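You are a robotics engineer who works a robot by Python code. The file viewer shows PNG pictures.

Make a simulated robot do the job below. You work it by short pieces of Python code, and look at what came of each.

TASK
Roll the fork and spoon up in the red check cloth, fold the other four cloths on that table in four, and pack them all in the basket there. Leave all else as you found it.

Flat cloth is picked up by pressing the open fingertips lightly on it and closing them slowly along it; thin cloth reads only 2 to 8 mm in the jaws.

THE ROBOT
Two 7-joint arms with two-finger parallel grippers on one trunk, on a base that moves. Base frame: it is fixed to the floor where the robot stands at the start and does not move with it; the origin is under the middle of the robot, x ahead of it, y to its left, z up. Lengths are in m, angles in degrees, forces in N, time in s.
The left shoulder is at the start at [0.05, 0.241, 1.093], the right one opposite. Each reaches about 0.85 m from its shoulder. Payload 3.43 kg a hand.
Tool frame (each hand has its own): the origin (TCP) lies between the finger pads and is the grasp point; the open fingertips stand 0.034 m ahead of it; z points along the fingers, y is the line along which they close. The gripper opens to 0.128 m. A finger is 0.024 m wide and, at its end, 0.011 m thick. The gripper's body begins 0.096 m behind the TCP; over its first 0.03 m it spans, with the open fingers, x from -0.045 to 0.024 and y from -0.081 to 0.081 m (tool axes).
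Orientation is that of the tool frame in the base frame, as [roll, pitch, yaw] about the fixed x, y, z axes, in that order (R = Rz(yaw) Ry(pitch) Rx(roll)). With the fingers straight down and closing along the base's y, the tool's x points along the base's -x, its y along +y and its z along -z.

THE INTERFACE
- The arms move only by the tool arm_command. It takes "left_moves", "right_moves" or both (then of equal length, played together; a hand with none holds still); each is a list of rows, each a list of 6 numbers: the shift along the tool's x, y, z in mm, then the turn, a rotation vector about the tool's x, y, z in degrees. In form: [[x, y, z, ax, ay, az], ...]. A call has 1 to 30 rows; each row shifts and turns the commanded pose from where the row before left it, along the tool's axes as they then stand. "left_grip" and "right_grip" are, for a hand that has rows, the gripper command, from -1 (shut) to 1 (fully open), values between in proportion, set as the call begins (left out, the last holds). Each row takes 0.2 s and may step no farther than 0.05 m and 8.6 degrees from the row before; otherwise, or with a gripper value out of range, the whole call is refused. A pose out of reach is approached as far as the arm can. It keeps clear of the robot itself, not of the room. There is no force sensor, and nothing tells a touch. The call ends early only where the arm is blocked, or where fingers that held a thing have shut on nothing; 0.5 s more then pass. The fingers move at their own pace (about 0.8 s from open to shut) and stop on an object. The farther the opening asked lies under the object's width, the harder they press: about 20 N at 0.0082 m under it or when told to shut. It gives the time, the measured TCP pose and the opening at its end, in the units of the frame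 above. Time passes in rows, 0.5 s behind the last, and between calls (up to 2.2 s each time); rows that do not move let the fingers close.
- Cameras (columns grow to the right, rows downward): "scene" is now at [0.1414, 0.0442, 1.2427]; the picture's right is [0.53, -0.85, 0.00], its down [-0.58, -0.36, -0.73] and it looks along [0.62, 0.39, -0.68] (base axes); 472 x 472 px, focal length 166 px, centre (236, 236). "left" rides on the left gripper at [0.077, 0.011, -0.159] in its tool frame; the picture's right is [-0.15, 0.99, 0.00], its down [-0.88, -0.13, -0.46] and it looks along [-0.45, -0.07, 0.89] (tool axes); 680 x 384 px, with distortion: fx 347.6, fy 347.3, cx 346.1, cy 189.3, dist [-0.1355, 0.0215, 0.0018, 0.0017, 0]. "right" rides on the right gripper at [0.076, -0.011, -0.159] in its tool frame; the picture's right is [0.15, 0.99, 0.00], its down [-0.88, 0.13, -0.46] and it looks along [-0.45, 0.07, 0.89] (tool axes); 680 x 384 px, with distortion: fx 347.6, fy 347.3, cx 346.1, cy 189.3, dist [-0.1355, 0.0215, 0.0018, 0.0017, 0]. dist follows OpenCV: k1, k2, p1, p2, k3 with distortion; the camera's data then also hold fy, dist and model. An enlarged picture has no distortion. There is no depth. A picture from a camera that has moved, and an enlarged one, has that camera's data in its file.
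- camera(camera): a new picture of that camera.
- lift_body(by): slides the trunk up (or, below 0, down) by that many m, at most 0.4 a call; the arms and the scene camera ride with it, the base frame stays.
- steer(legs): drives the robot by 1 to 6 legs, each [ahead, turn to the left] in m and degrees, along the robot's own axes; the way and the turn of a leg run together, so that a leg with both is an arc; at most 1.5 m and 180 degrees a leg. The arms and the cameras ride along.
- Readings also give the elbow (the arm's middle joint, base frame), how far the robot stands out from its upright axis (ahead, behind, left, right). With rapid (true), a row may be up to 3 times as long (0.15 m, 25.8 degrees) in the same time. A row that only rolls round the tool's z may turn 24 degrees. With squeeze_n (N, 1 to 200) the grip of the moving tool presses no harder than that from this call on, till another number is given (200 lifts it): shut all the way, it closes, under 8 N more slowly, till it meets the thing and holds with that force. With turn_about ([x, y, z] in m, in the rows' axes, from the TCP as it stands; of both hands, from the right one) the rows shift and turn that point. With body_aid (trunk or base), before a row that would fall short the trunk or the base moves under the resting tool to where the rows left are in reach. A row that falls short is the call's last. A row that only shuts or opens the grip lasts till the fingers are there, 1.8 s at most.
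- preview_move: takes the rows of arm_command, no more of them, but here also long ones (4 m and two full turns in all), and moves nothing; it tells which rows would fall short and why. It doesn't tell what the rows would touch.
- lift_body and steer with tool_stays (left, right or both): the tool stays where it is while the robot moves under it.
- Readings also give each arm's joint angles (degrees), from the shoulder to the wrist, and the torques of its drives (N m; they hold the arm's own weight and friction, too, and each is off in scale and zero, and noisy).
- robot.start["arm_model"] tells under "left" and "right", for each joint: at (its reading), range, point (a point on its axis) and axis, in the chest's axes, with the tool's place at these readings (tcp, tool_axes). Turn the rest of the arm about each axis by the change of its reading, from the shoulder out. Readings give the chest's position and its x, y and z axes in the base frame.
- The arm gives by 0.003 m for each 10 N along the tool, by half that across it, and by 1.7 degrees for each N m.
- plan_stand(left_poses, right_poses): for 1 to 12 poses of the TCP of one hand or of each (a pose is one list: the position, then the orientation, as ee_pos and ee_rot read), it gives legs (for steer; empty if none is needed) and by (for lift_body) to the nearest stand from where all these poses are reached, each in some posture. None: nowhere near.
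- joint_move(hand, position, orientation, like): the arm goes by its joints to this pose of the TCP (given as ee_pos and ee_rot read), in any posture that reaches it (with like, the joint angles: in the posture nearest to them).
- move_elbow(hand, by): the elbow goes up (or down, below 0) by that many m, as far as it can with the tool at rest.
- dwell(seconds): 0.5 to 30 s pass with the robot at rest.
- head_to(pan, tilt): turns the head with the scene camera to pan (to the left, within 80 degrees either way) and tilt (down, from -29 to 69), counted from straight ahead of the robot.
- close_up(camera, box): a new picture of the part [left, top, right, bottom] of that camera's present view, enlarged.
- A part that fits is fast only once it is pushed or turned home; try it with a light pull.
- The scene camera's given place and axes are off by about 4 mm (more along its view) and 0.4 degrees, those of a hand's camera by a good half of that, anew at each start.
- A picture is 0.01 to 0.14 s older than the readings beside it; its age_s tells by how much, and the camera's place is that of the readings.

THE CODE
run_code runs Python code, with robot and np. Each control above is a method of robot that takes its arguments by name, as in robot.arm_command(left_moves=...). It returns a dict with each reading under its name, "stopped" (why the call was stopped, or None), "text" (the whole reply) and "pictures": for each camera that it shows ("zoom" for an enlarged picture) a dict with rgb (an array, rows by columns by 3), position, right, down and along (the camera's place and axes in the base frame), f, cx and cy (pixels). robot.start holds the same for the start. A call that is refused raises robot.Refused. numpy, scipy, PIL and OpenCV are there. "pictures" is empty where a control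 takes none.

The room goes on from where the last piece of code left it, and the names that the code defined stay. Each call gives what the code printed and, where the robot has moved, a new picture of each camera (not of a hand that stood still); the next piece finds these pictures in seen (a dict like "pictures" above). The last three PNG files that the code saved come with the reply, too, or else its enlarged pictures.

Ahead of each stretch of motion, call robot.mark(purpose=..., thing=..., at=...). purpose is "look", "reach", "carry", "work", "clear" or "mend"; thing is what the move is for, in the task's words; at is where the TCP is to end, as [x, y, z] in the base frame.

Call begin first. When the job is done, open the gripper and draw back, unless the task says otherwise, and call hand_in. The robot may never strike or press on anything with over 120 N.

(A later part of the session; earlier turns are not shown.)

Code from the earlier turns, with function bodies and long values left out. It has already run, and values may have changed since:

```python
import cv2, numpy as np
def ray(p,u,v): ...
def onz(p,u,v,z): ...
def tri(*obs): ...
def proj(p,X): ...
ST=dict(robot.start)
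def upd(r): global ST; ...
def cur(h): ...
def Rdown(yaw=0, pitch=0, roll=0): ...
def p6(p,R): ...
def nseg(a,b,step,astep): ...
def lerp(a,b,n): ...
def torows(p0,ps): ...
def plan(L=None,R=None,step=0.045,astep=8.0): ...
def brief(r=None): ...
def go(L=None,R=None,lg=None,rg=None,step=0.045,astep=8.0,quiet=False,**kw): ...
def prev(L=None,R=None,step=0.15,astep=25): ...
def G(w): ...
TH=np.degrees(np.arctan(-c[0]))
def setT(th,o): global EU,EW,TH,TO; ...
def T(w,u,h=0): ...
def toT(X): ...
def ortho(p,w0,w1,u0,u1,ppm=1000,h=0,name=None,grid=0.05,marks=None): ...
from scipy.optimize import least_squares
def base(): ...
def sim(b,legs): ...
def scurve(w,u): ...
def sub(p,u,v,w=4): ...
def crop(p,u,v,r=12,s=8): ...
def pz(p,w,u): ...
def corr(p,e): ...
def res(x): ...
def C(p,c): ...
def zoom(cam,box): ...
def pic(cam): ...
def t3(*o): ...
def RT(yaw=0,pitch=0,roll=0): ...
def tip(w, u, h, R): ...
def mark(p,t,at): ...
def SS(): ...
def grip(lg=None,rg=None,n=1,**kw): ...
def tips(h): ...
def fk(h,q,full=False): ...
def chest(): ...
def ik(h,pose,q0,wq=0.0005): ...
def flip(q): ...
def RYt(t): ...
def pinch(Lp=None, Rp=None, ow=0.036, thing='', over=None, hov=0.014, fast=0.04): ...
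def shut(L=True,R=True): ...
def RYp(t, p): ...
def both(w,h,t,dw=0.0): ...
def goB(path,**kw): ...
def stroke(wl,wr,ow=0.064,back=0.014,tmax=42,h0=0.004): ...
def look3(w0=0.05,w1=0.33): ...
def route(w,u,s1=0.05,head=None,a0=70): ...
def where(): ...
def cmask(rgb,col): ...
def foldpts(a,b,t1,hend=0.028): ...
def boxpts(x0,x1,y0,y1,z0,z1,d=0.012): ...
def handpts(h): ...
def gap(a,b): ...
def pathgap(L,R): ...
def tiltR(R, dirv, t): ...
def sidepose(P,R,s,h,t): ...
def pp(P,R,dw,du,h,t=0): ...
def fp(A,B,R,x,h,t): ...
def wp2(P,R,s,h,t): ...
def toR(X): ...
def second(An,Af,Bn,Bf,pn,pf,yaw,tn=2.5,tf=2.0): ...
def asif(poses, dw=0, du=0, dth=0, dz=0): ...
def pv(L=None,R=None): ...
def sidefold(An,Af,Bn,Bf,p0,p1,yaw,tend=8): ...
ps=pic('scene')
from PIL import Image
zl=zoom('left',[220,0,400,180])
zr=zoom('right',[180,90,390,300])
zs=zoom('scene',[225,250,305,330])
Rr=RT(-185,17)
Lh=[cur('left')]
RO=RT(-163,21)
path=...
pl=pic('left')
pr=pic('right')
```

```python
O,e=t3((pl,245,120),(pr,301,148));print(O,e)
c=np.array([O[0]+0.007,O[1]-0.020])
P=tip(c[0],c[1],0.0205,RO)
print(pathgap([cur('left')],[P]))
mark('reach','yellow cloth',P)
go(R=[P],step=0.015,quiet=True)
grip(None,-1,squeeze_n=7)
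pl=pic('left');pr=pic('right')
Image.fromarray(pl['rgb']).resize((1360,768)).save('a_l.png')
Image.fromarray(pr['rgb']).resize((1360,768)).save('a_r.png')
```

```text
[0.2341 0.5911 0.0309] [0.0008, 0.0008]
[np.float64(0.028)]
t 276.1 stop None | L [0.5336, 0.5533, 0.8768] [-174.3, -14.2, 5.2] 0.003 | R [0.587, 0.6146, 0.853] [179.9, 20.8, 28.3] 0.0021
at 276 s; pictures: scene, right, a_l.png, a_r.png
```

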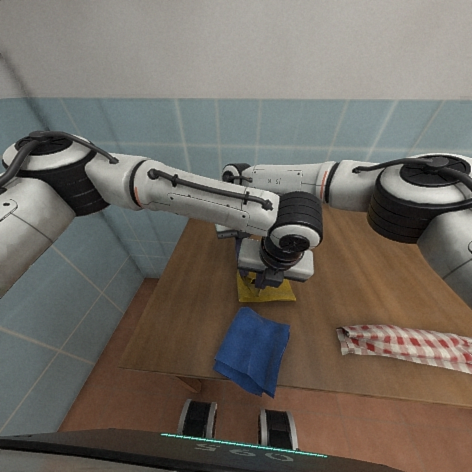

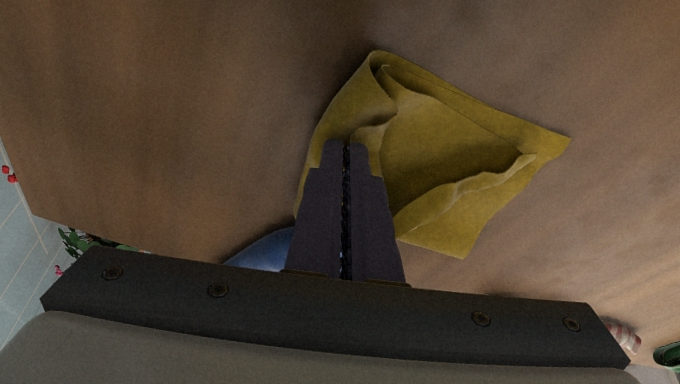

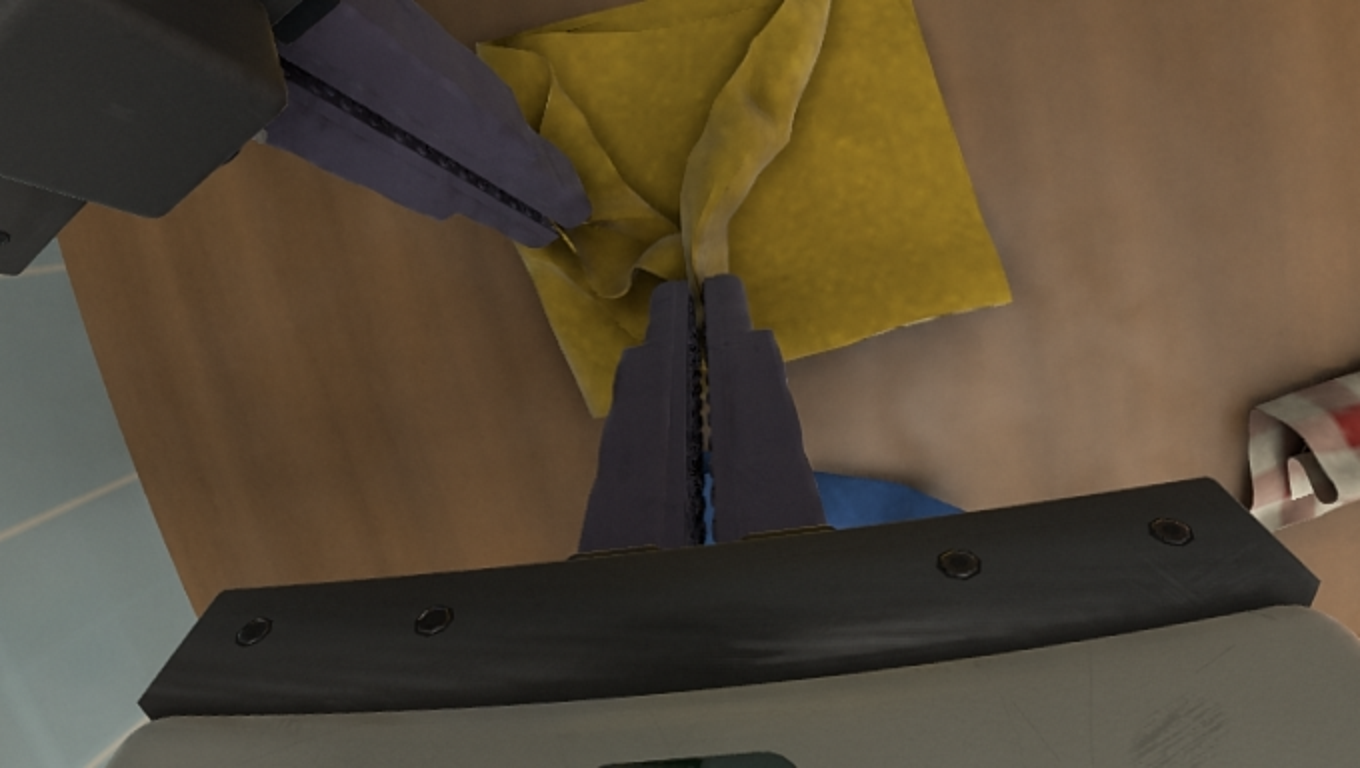

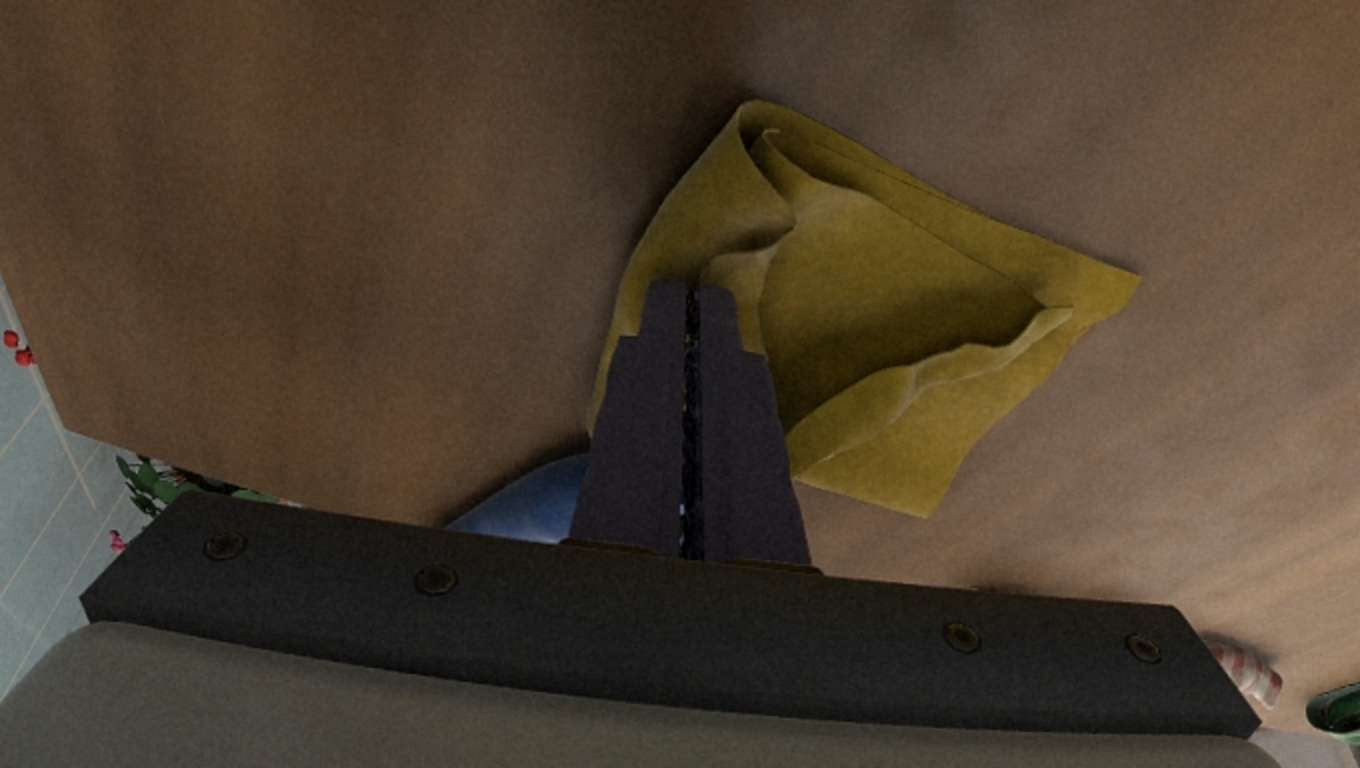

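```python
dv=np.array([0.0,-1.0])
RL=RT(-185,-14)
Lp=[tip(0.196,0.524,0.042,tiltR(RL,dv,8)),tip(0.194,0.505,0.028,tiltR(RL,dv,16)),tip(0.192,0.490,0.016,tiltR(RL,dv,22))]
Rp=[tip(0.268,0.533,0.04,tiltR(RT(-166,20),dv,8)),tip(0.288,0.488,0.03,tiltR(RT(-170,18),dv,16)),tip(0.296,0.464,0.016,tiltR(RT(-172,16),dv,24))]
g=pathgap(Lp,Rp);s=pv(Lp,Rp);print(g,s)
if min(g)>0.001 and s.count('every row')>=1 and 'short' not in s:
    mark('work','yellow cloth',Rp[-1])
    go(L=Lp,R=Rp,step=0.015,squeeze_n=16,lg=-1,rg=-1)
    pl=pic('left');pr=pic('right')
    Image.fromarray(pl['rgb']).resize((1360,768)).save('a_l.png')
    Image.fromarray(pr['rgb']).resize((1360,768)).save('a_r.png')
    zs=zoom('scene',[225,250,305,330]);Image.fromarray(zs['rgb']).save('z_s.png')
```

```text
[np.float64(0.009), np.float64(0.01), np.float64(0.019)] every row is in reach
t 279.2 stop None | L [0.5419, 0.5061, 0.8488] [-157.5, -11.8, 1.6] 0.0032 | R [0.6593, 0.5061, 0.8458] [-155.1, 12.0, 26.3] 0.0021
at 279 s; pictures: scene, right, left, a_l.png, a_r.png, z_s.png
```

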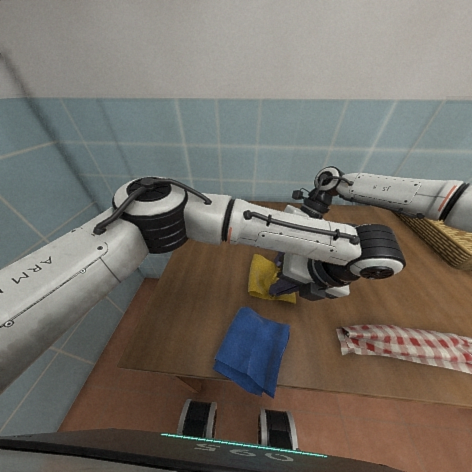

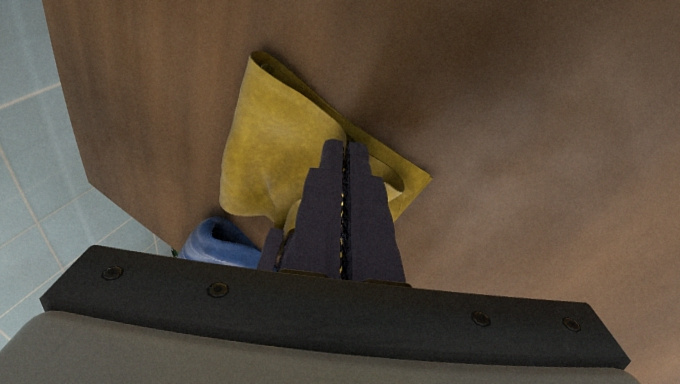

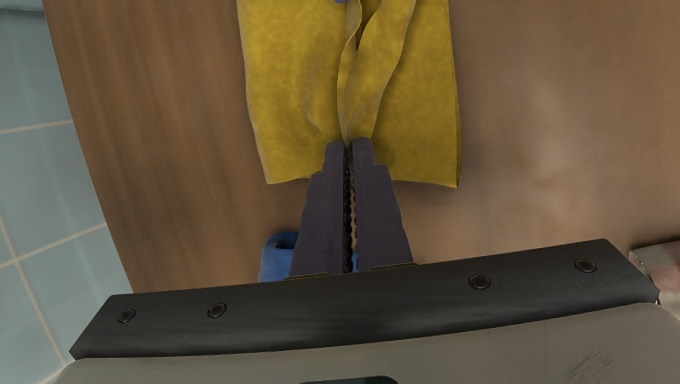

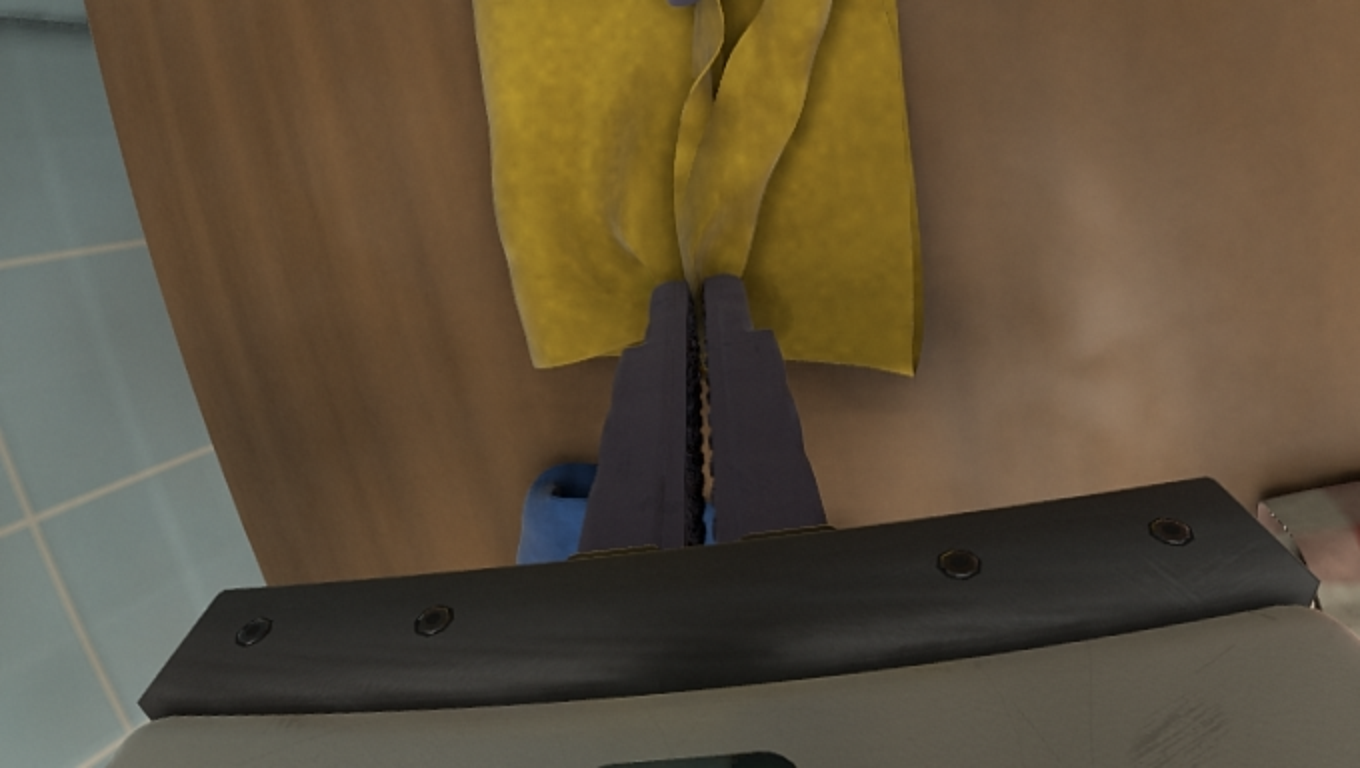

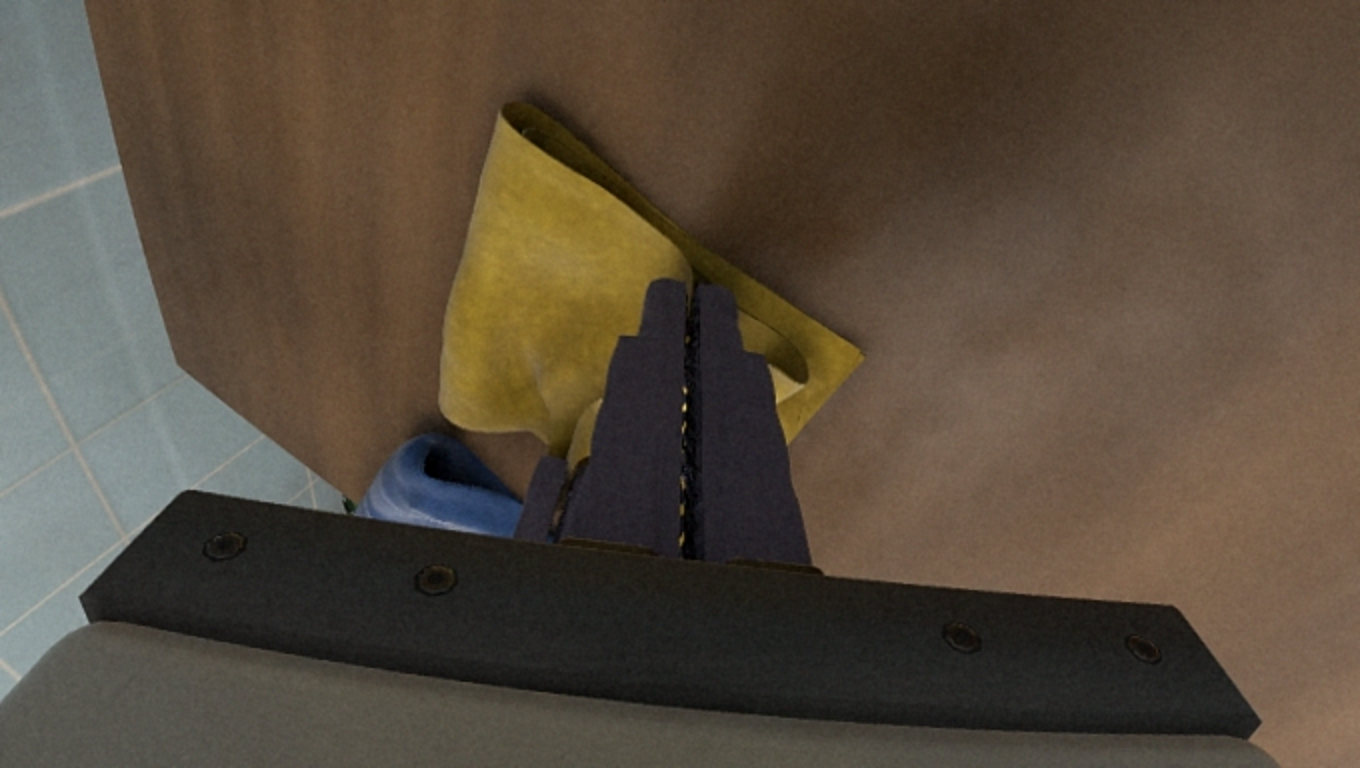

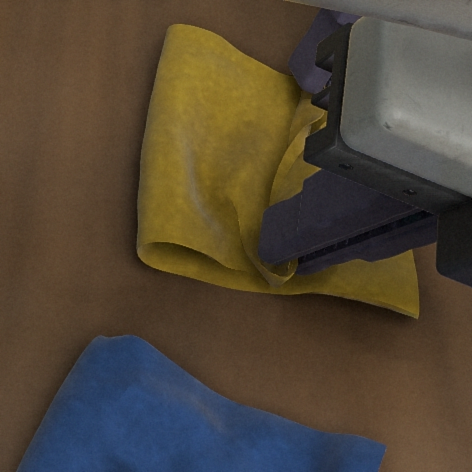

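```python
o1=ortho([zs],0.1,0.38,0.36,0.64,ppm=2000,h=0.004);o2=ortho([pl],0.1,0.38,0.36,0.64,ppm=2000,h=0.004);o3=ortho([pr],0.1,0.38,0.36,0.64,ppm=2000,h=0.004)
Image.fromarray(np.hstack([o1,o2,o3])).save('o.png');print(tips('left'),tips('right'))
```

```text
[0.1955 0.4896 0.0176] [0.292  0.4661 0.0151]
at 279 s; pictures: o.png
```

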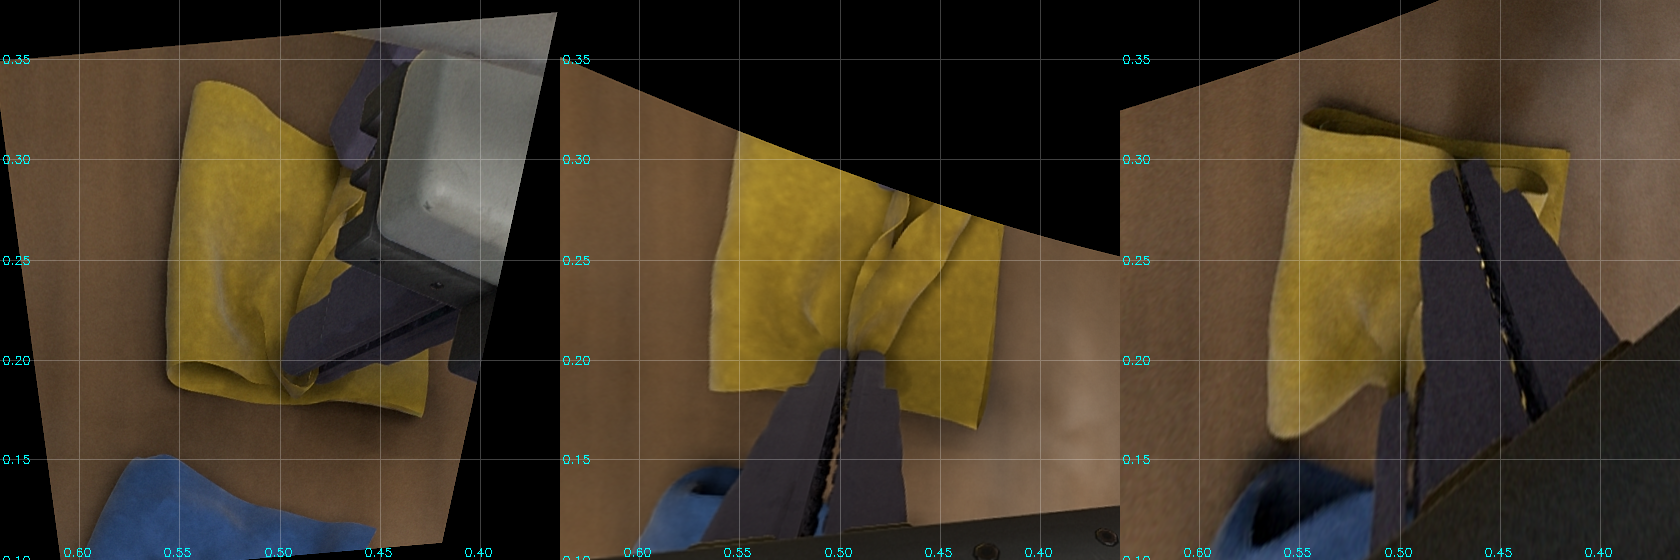

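```python
Lp=[tip(0.195,0.487,0.022,tiltR(RL,dv,22)),tip(0.195,0.483,0.025,tiltR(RL,dv,20)),tip(0.195,0.483,0.025,tiltR(RL,dv,14)),tip(0.197,0.487,0.023,tiltR(RL,dv,7)),tip(0.199,0.49,0.021,RL)]
RRr=RT(-183,16)
Rp=[tip(0.292,0.463,0.02,tiltR(RT(-172,16),dv,24)),tip(0.292,0.459,0.024,tiltR(RT(-173,16),dv,21)),tip(0.291,0.459,0.024,tiltR(RT(-176,16),dv,14)),tip(0.288,0.464,0.023,tiltR(RT(-180,16),dv,7)),tip(0.286,0.468,0.021,RRr)]
g=pathgap(Lp,Rp);s=pv(Lp,Rp);print(g,s)
def look(n='a'):
    global pl,pr,ps
    pl=pic('left');pr=pic('right');ps=pic('scene')
    Image.fromarray(pl['rgb']).resize((1360,768)).save('a_l.png')
    Image.fromarray(pr['rgb']).resize((1360,768)).save('a_r.png')
def okp(L=None,R=None,gmin=0.001):
    s=pv(L,R);g=pathgap(L or [cur('left')],R or [cur('right')]);print([float(x) for x in g],s);return min(g)>=gmin and s.strip().startswith('every row') and 'short' not in s
if okp(Lp,Rp):
    mark('clear','yellow cloth',Rp[-1])
    go(L=Lp,R=Rp,step=0.015,lg=G(0.062),rg=G(0.062))
    look()
    zs=zoom('scene',[225,250,305,330]);Image.fromarray(zs['rgb']).save('z_s.png')
```

```text
[np.float64(0.016), np.float64(0.015), np.float64(0.016), np.float64(0.014), np.float64(0.011)] every row is in reach
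[0.016, 0.015, 0.016, 0.014, 0.011] every row is in reach
t 281.3 stop None | L [0.54, 0.5189, 0.8531] [180.0, -13.2, 7.5] 0.0619 | R [0.6555, 0.5175, 0.8549] [179.6, 15.1, 8.4] 0.0623
at 281 s; pictures: scene, right, left, a_l.png, a_r.png, z_s.png
```

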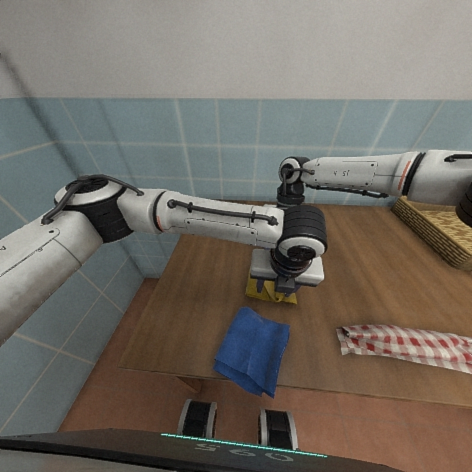

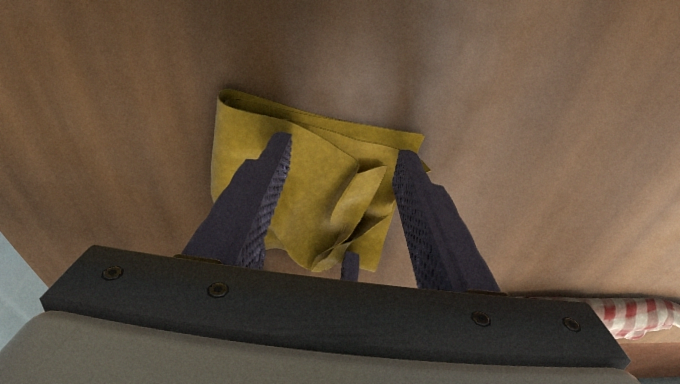

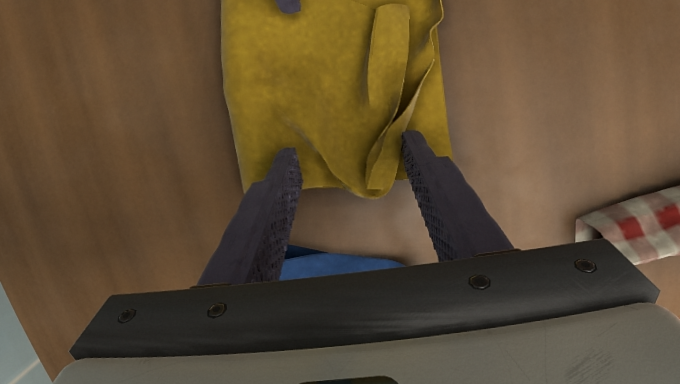

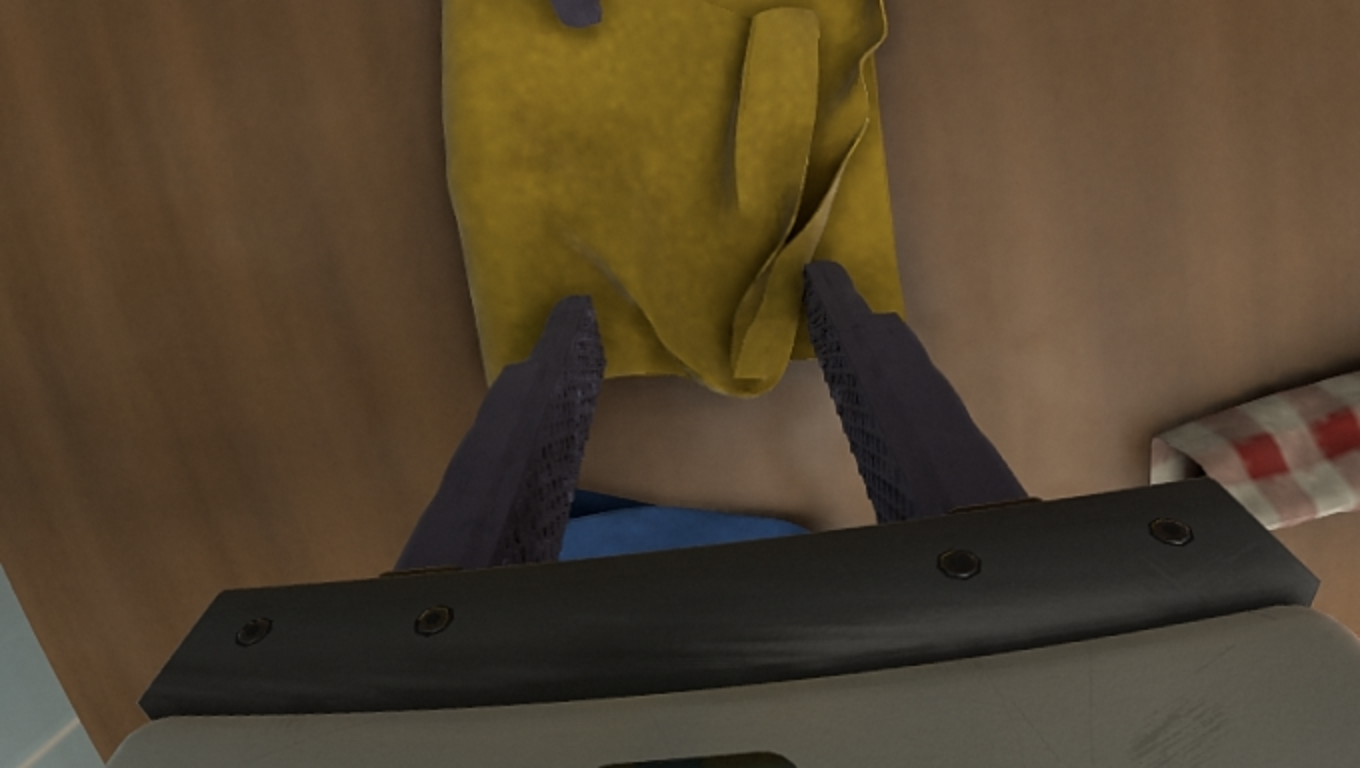

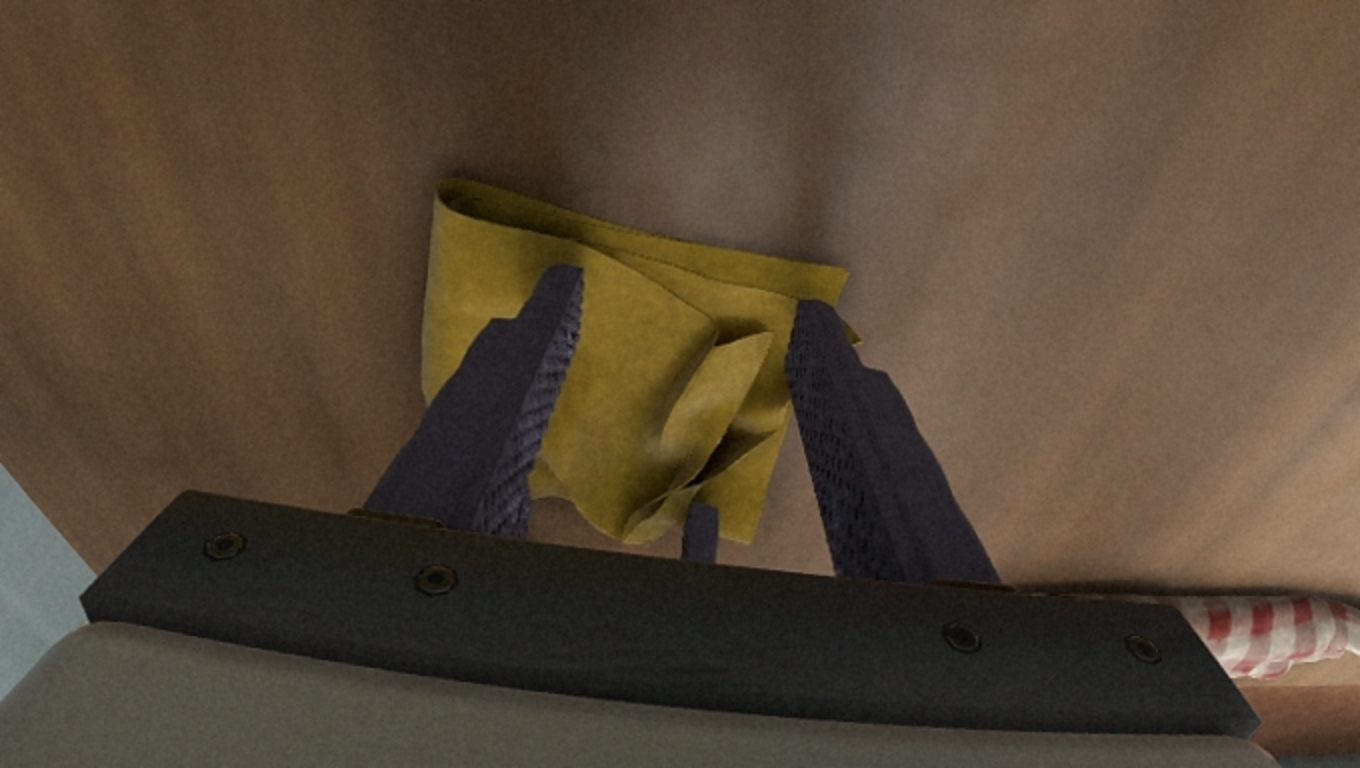

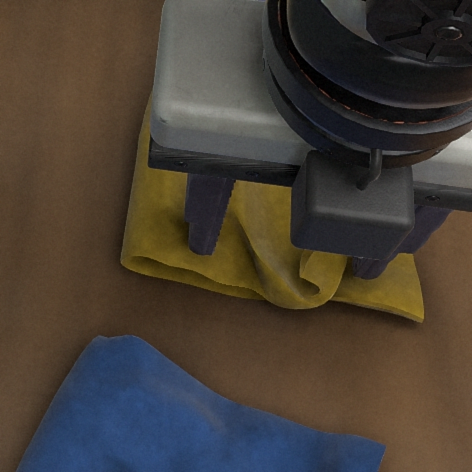

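```python
Lp=[tip(0.196,0.478,0.0115,RL),tip(0.19,0.395,0.0105,RL),tip(0.19,0.385,0.06,RL)]
Rp=[tip(0.279,0.458,0.012,RRr),tip(0.281,0.38,0.011,RRr),tip(0.283,0.37,0.06,RRr)]
if okp(Lp,Rp):
    mark('work','yellow cloth',Rp[1])
    go(L=Lp,R=Rp,step=[0.008,0.018,0.03])
    look()
    zs=zoom('scene',[225,250,305,330]);Image.fromarray(zs['rgb']).save('z_s.png')
```

```text
[0.007, 0.008, 0.013] left hand would fall short: row 3 (row 3: the arm would meet the robot's body; short by 0.013 m and 0.0 degrees; no clear pos
at 281 s; pictures: scene
```

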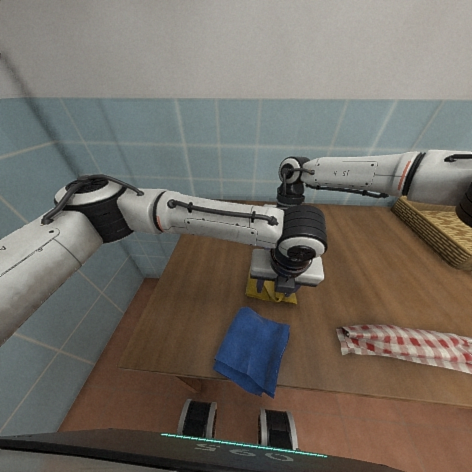

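```python
Lp=[tip(0.196,0.478,0.0115,RL),tip(0.19,0.398,0.0105,RL),tip(0.195,0.412,0.05,RT(-185,-12))]
Rp=[tip(0.279,0.458,0.012,RRr),tip(0.281,0.38,0.011,RRr),tip(0.29,0.37,0.06,RRr)]
if okp(Lp,Rp):
    mark('work','yellow cloth',Rp[1])
    go(L=Lp,R=Rp,step=[0.008,0.018,0.03])
    look()
    zs=zoom('scene',[225,250,305,330]);Image.fromarray(zs['rgb']).save('z_s.png')
```

```text
[0.007, 0.008, 0.01] every row is in reach
t 284.0 stop None | L [0.556, 0.4425, 0.8837] [-179.9, -12.0, 6.6] 0.0619 | R [0.6737, 0.4224, 0.8926] [-179.9, 15.9, 9.1] 0.0623
at 284 s; pictures: scene, right, left, a_l.png, a_r.png, z_s.png
```

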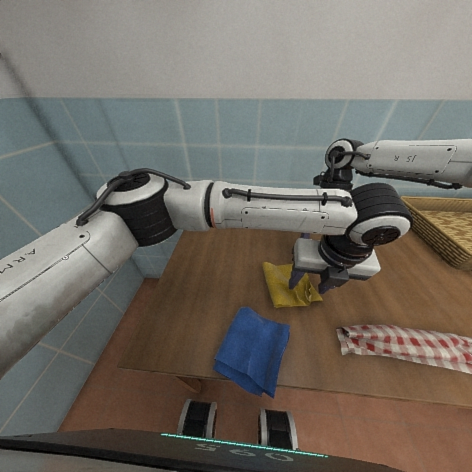

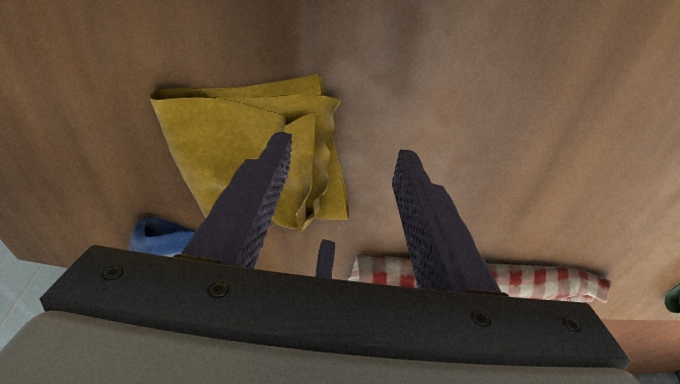

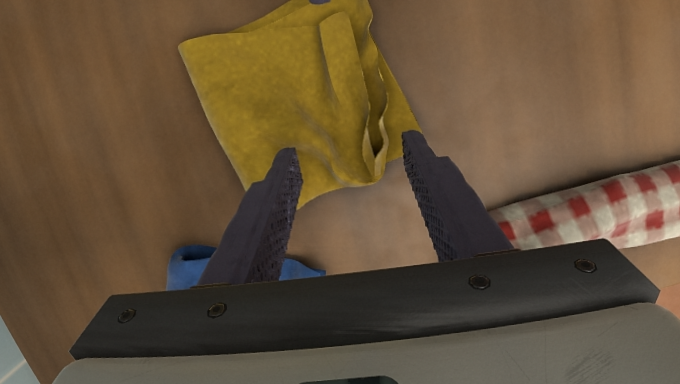

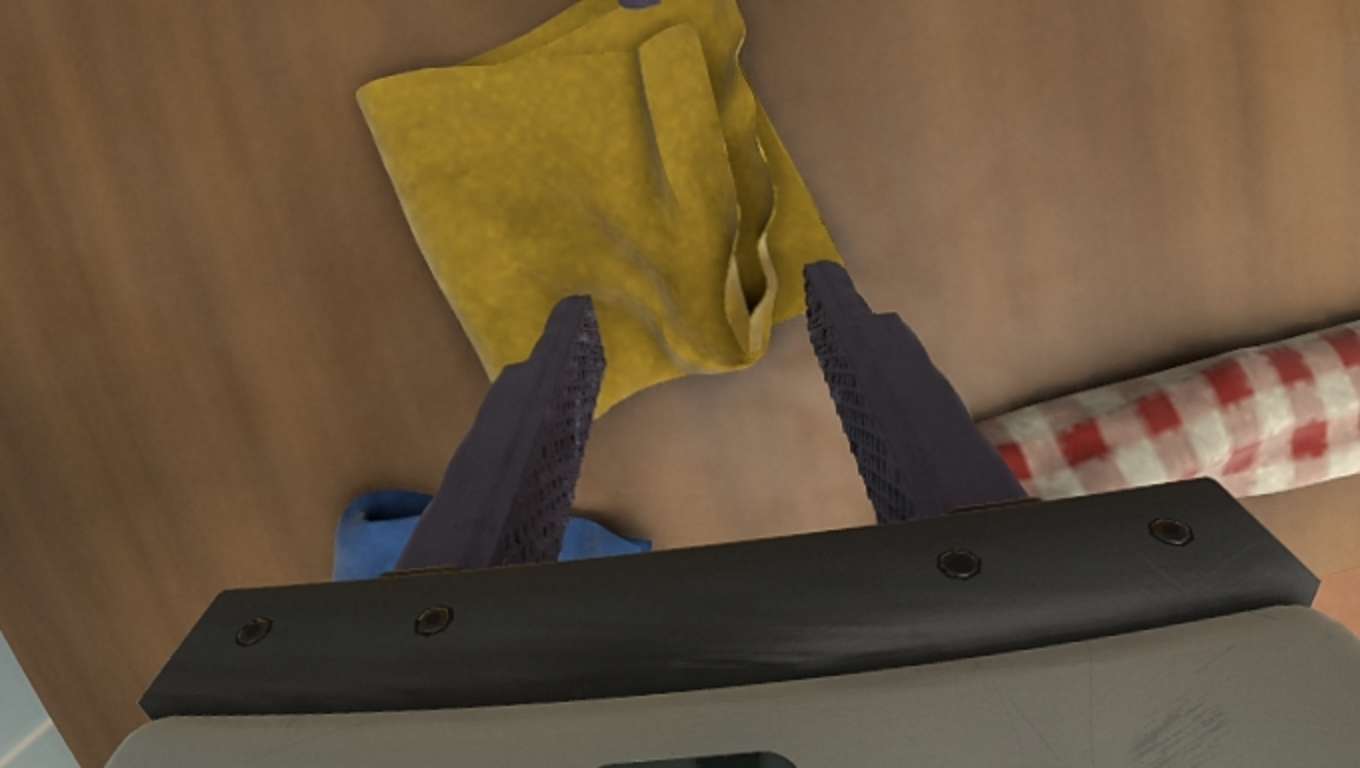

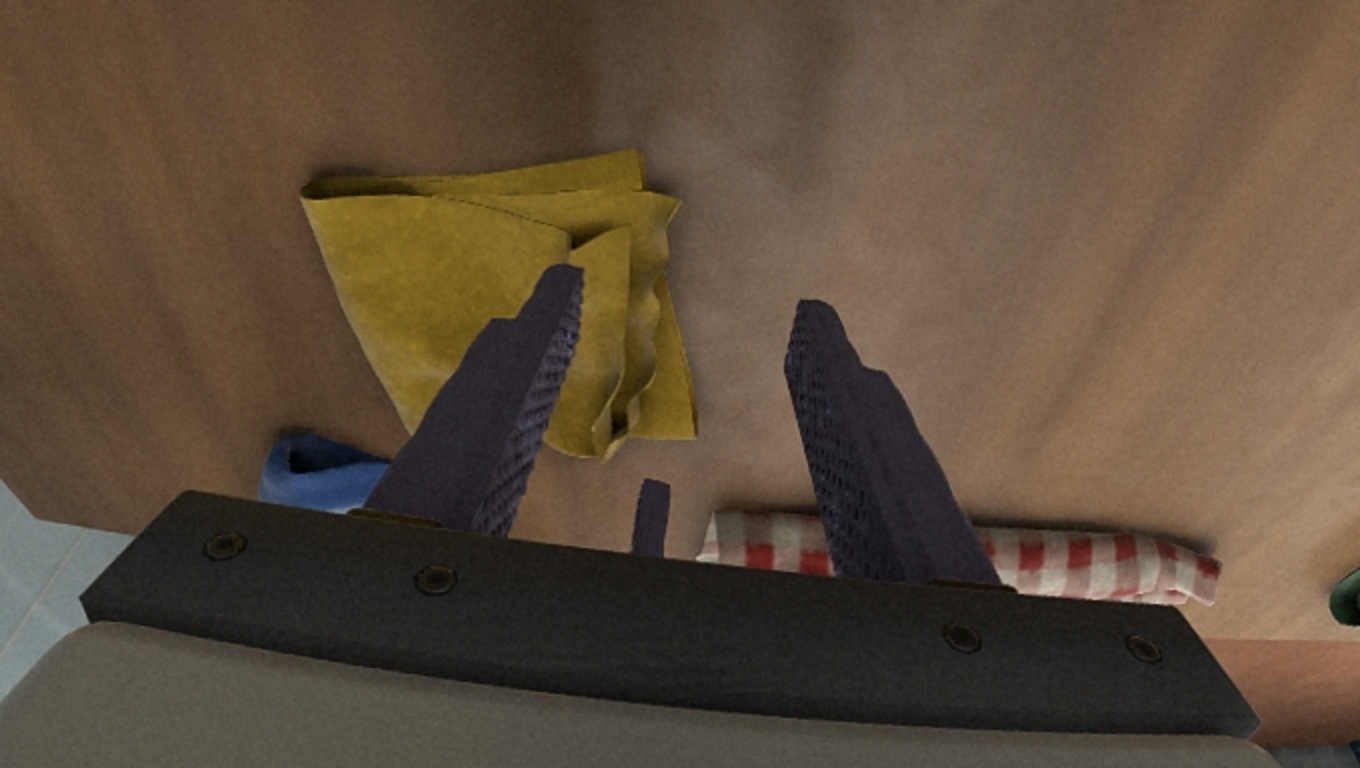

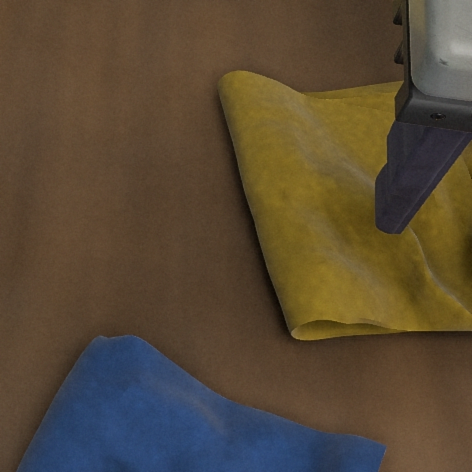

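```python
zs=zoom('scene',[250,245,330,325]);zl=zoom('left',[170,0,440,230]);zr=zoom('right',[140,60,370,250])
o1=ortho([zs],0.1,0.38,0.3,0.58,ppm=2000,h=0.005);o2=ortho([zl],0.1,0.38,0.3,0.58,ppm=2000,h=0.005);o3=ortho([zr],0.1,0.38,0.3,0.58,ppm=2000,h=0.005)
Image.fromarray(np.hstack([o1,o2,o3])).save('o.png');print(tips('left'),tips('right'))
Image.fromarray(zl['rgb']).resize((1360,770)).save('z_l.png');Image.fromarray(zr['rgb']).resize((1360,770)).save('z_r.png')
```

```text
[0.1947 0.4122 0.0499] [0.2894 0.3695 0.0594]
at 284 s; pictures: o.png, z_l.png, z_r.png
```

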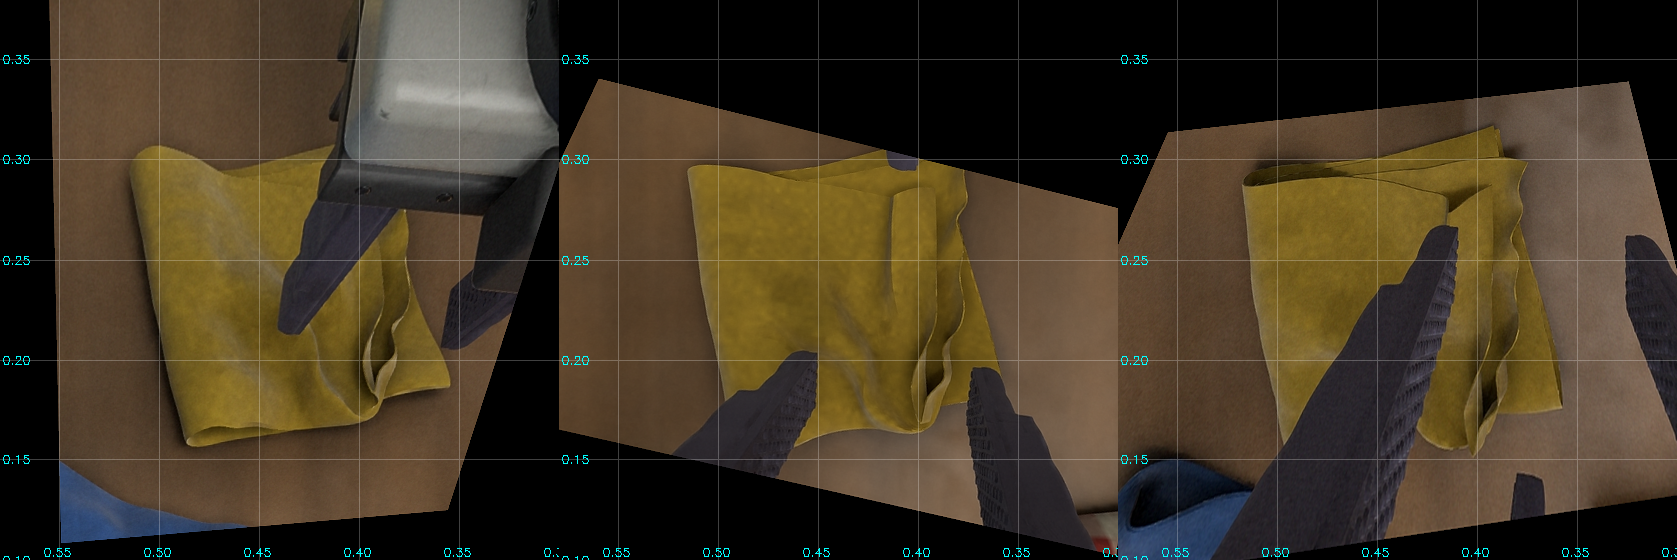

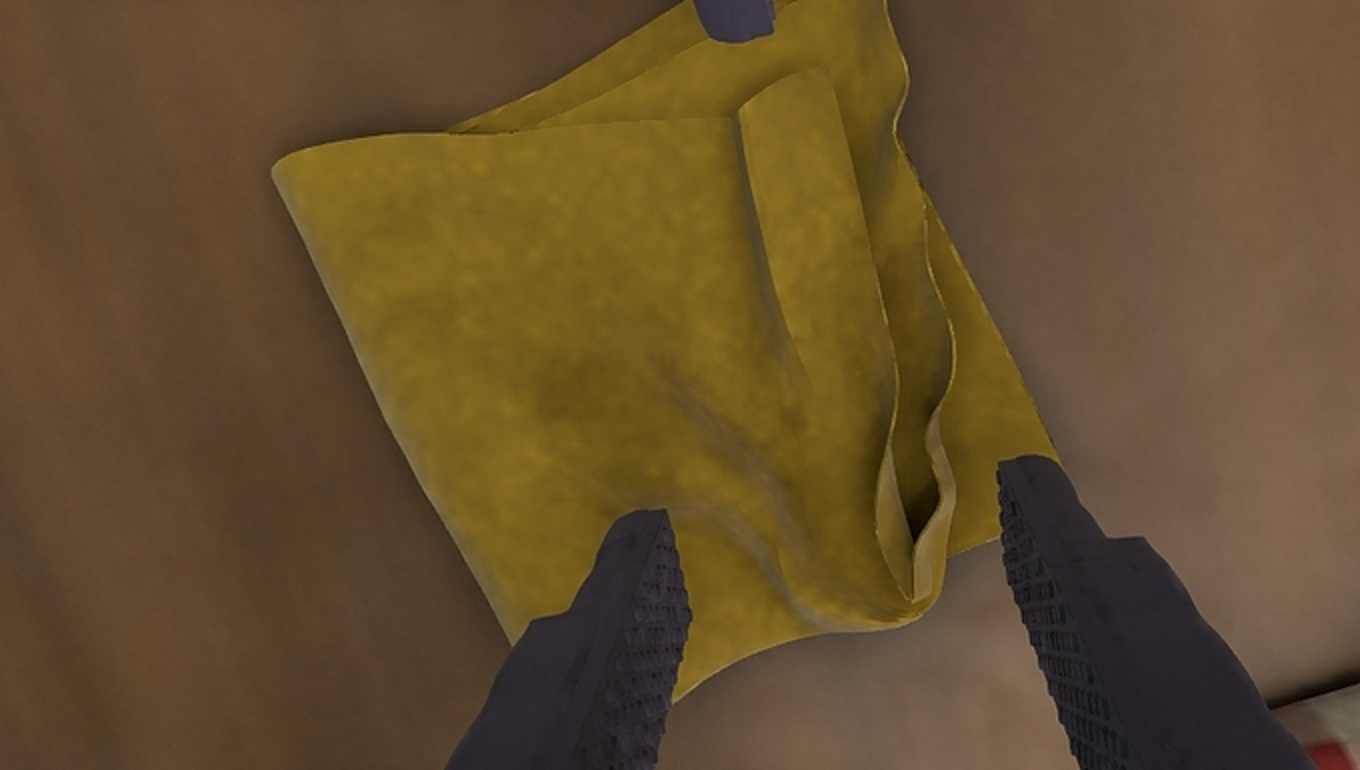

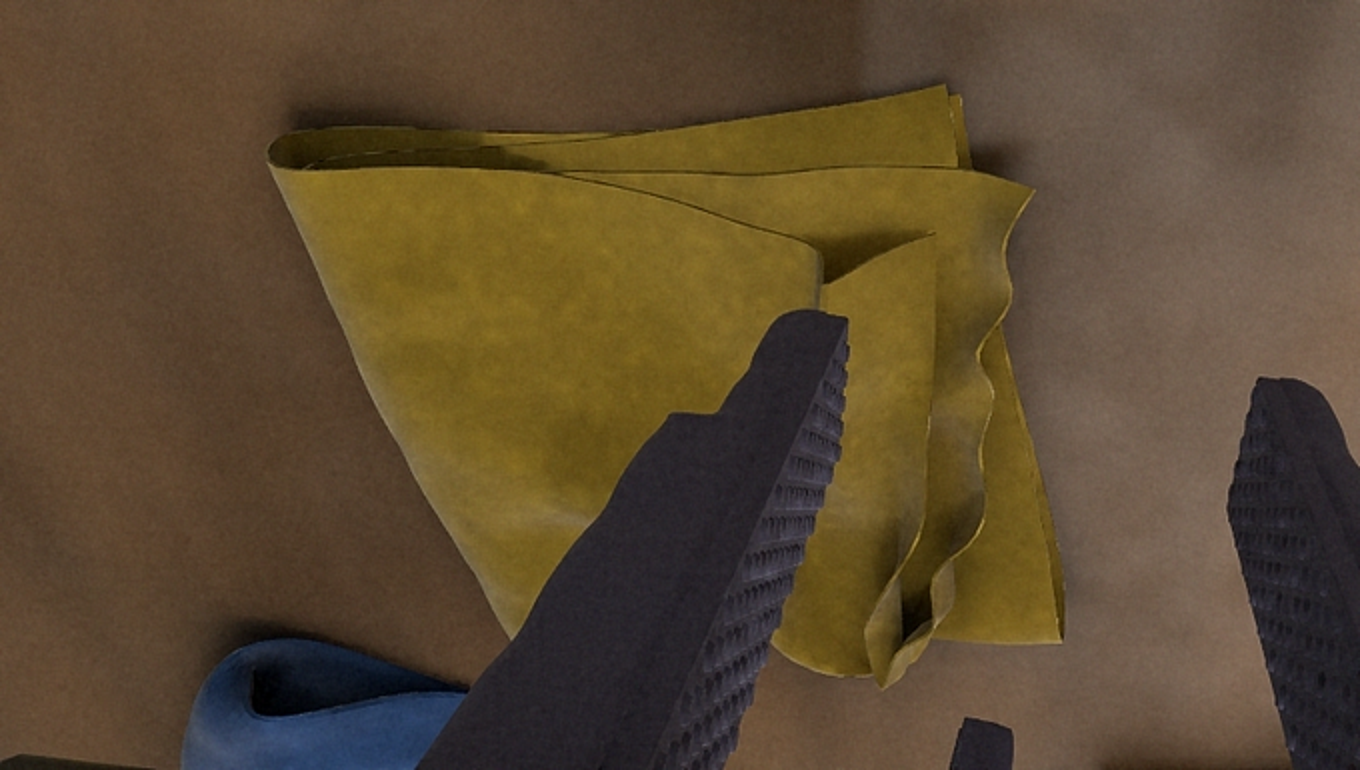

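```python
for k,v in ST.items():
    if k not in('pictures','text','arm_model'): print(k,v)
Image.fromarray(robot.start['pictures']['scene']['rgb']).resize((944,944)).save('a_s.png')
```

```text
stopped None
clock 284.0
left_ee_pos [0.556, 0.4425, 0.8837]
left_ee_rot [-179.9, -12.0, 6.6]
left_grip_width 0.0619
left_joint angles [92.7, -13.2, -88.1, 80.8, 80.4, -91.5, -91.5]
left_joint torques [14.86, 0.39, 7.17, 0.04, -0.29, -0.09, 0.05]
left_elbow [0.447, 0.731, 1.105]
right_ee_pos [0.6737, 0.4224, 0.8926]
right_ee_rot [-179.9, 15.9, 9.1]
right_grip_width 0.0623
right_joint angles [108.2, 26.9, -117.1, 70.2, -57.8, 91.0, 39.2]
right_joint torques [14.8, -1.99, 4.15, -2.81, 0.14, 0.19, 0.02]
right_elbow [0.53, 0.221, 1.171]
trunk travel left (down, up) [-0.262, 0.139]
robot x, y, heading [0.1368, 0.5126, 11.9]
stands out [0.65, 0.28, 0.3, 0.44]
chest position [0.1388, 0.512, 1.0903]
chest axes [[0.9785, 0.2062, 0.0], [-0.2062, 0.9785, 0.0], [0.0, 0.0, 1.0]]
head pan, tilt [5.0, 42.0]
right joints allow a turn about the tool's z of [140.0, -210.0]
left joints allow a turn about the tool's z of [80.0, -270.0]
right hand out of reach, approached as far as the arm can row 10 (row 10: the arm would meet the robot's body; short by 0.012 m and 0.0 degrees)
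at 284 s; pictures: a_s.png
```

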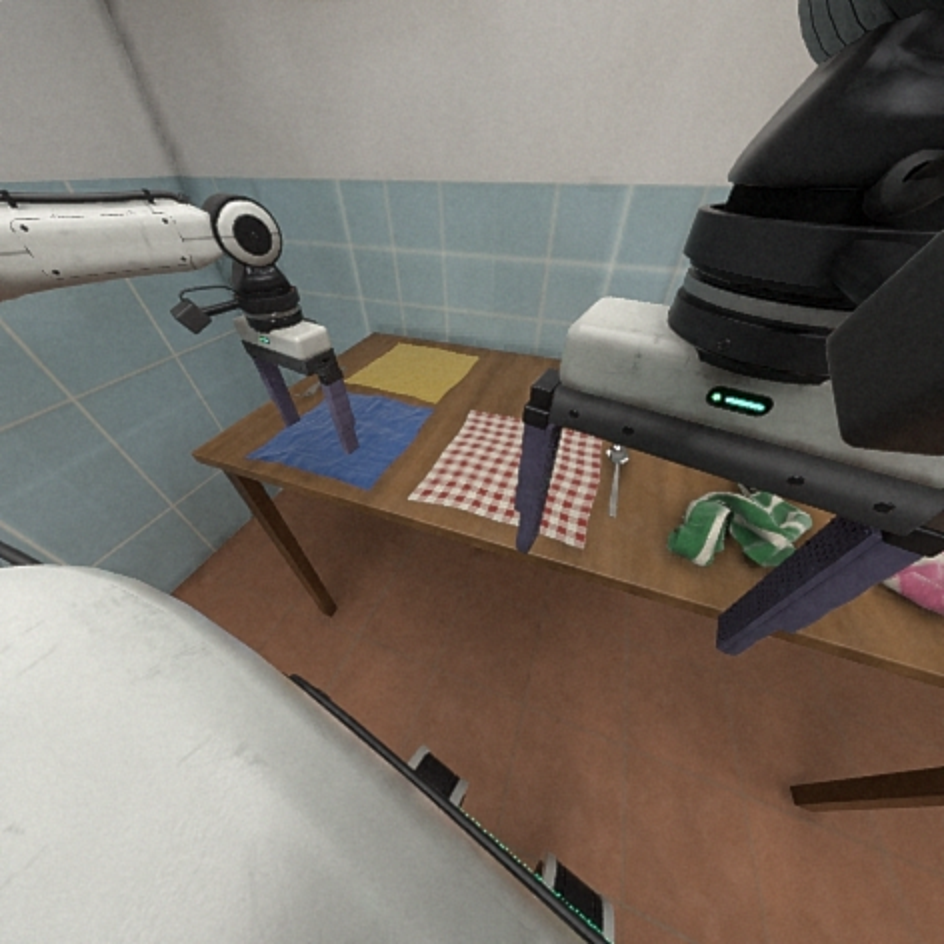

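```python
def clear_legs(legs):
    tr=sim(base(),legs);m=9;mt=9
    for x,y,t in tr:
        c,s=np.cos(np.radians(t)),np.sin(np.radians(t))
        for lw,lu in((0.04,0.79),(0.04,-0.69)):
            d=T(lw,lu)[:2]-[x,y];lx,ly=c*d[0]+s*d[1],-s*d[0]+c*d[1]
            m=min(m,np.hypot(max(abs(lx)-0.29,0),max(abs(ly)-0.29,0))-0.03)
        mt=min(mt,-toT([x,y,0])[0])
    return round(m,3),round(mt,3),toT([*tr[-1][:2],0])[:2],tr[-1][2]-TH
def route2(w,u,first,s2=0.08,s4=0.06,head=None,a0=-50):
    tg=T(w,u);b=base();hd=TH if head is None else head
    mk=lambda v:[first,[s2,v[1]],[v[0],0],[s4,hd-b[2]-first[1]-v[1]]]
    f=lambda v:sim(b,mk(v))[-1][:2]-tg[:2]
    v=least_squares(f,[0.6,a0]).x
    return [[float(a),float(c)] for a,c in mk(v)]
legs=route2(-0.30,-0.17,[-0.15,-30]);print(legs,clear_legs(legs))
Lp=[tip(0.19,0.50,0.11,RT(-172,-8)),tip(0.17,0.68,0.19,RT(-135,0)),tip(0.16,0.80,0.21,RT(-105,0))]
Rp=[tip(0.28,0.34,0.12,RT(-183,12)),tip(0.21,0.32,0.19,RT(-183,4)),tip(0.16,0.32,0.21,RT(-183,0))]
print(okp(Lp,Rp))
```

```text
[[-0.15, -30.0], [0.08, -62.0122614192372], [0.6707514086698179, 0.0], [0.06, 91.94652842558475]] (np.float64(-0.03), np.float64(0.212), array([-0.3 , -0.17]), np.float64(1.0658141036401503e-13))
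[0.007, 0.053, 0.212] every row is in reach
True
at 284 s; pictures: scene
```

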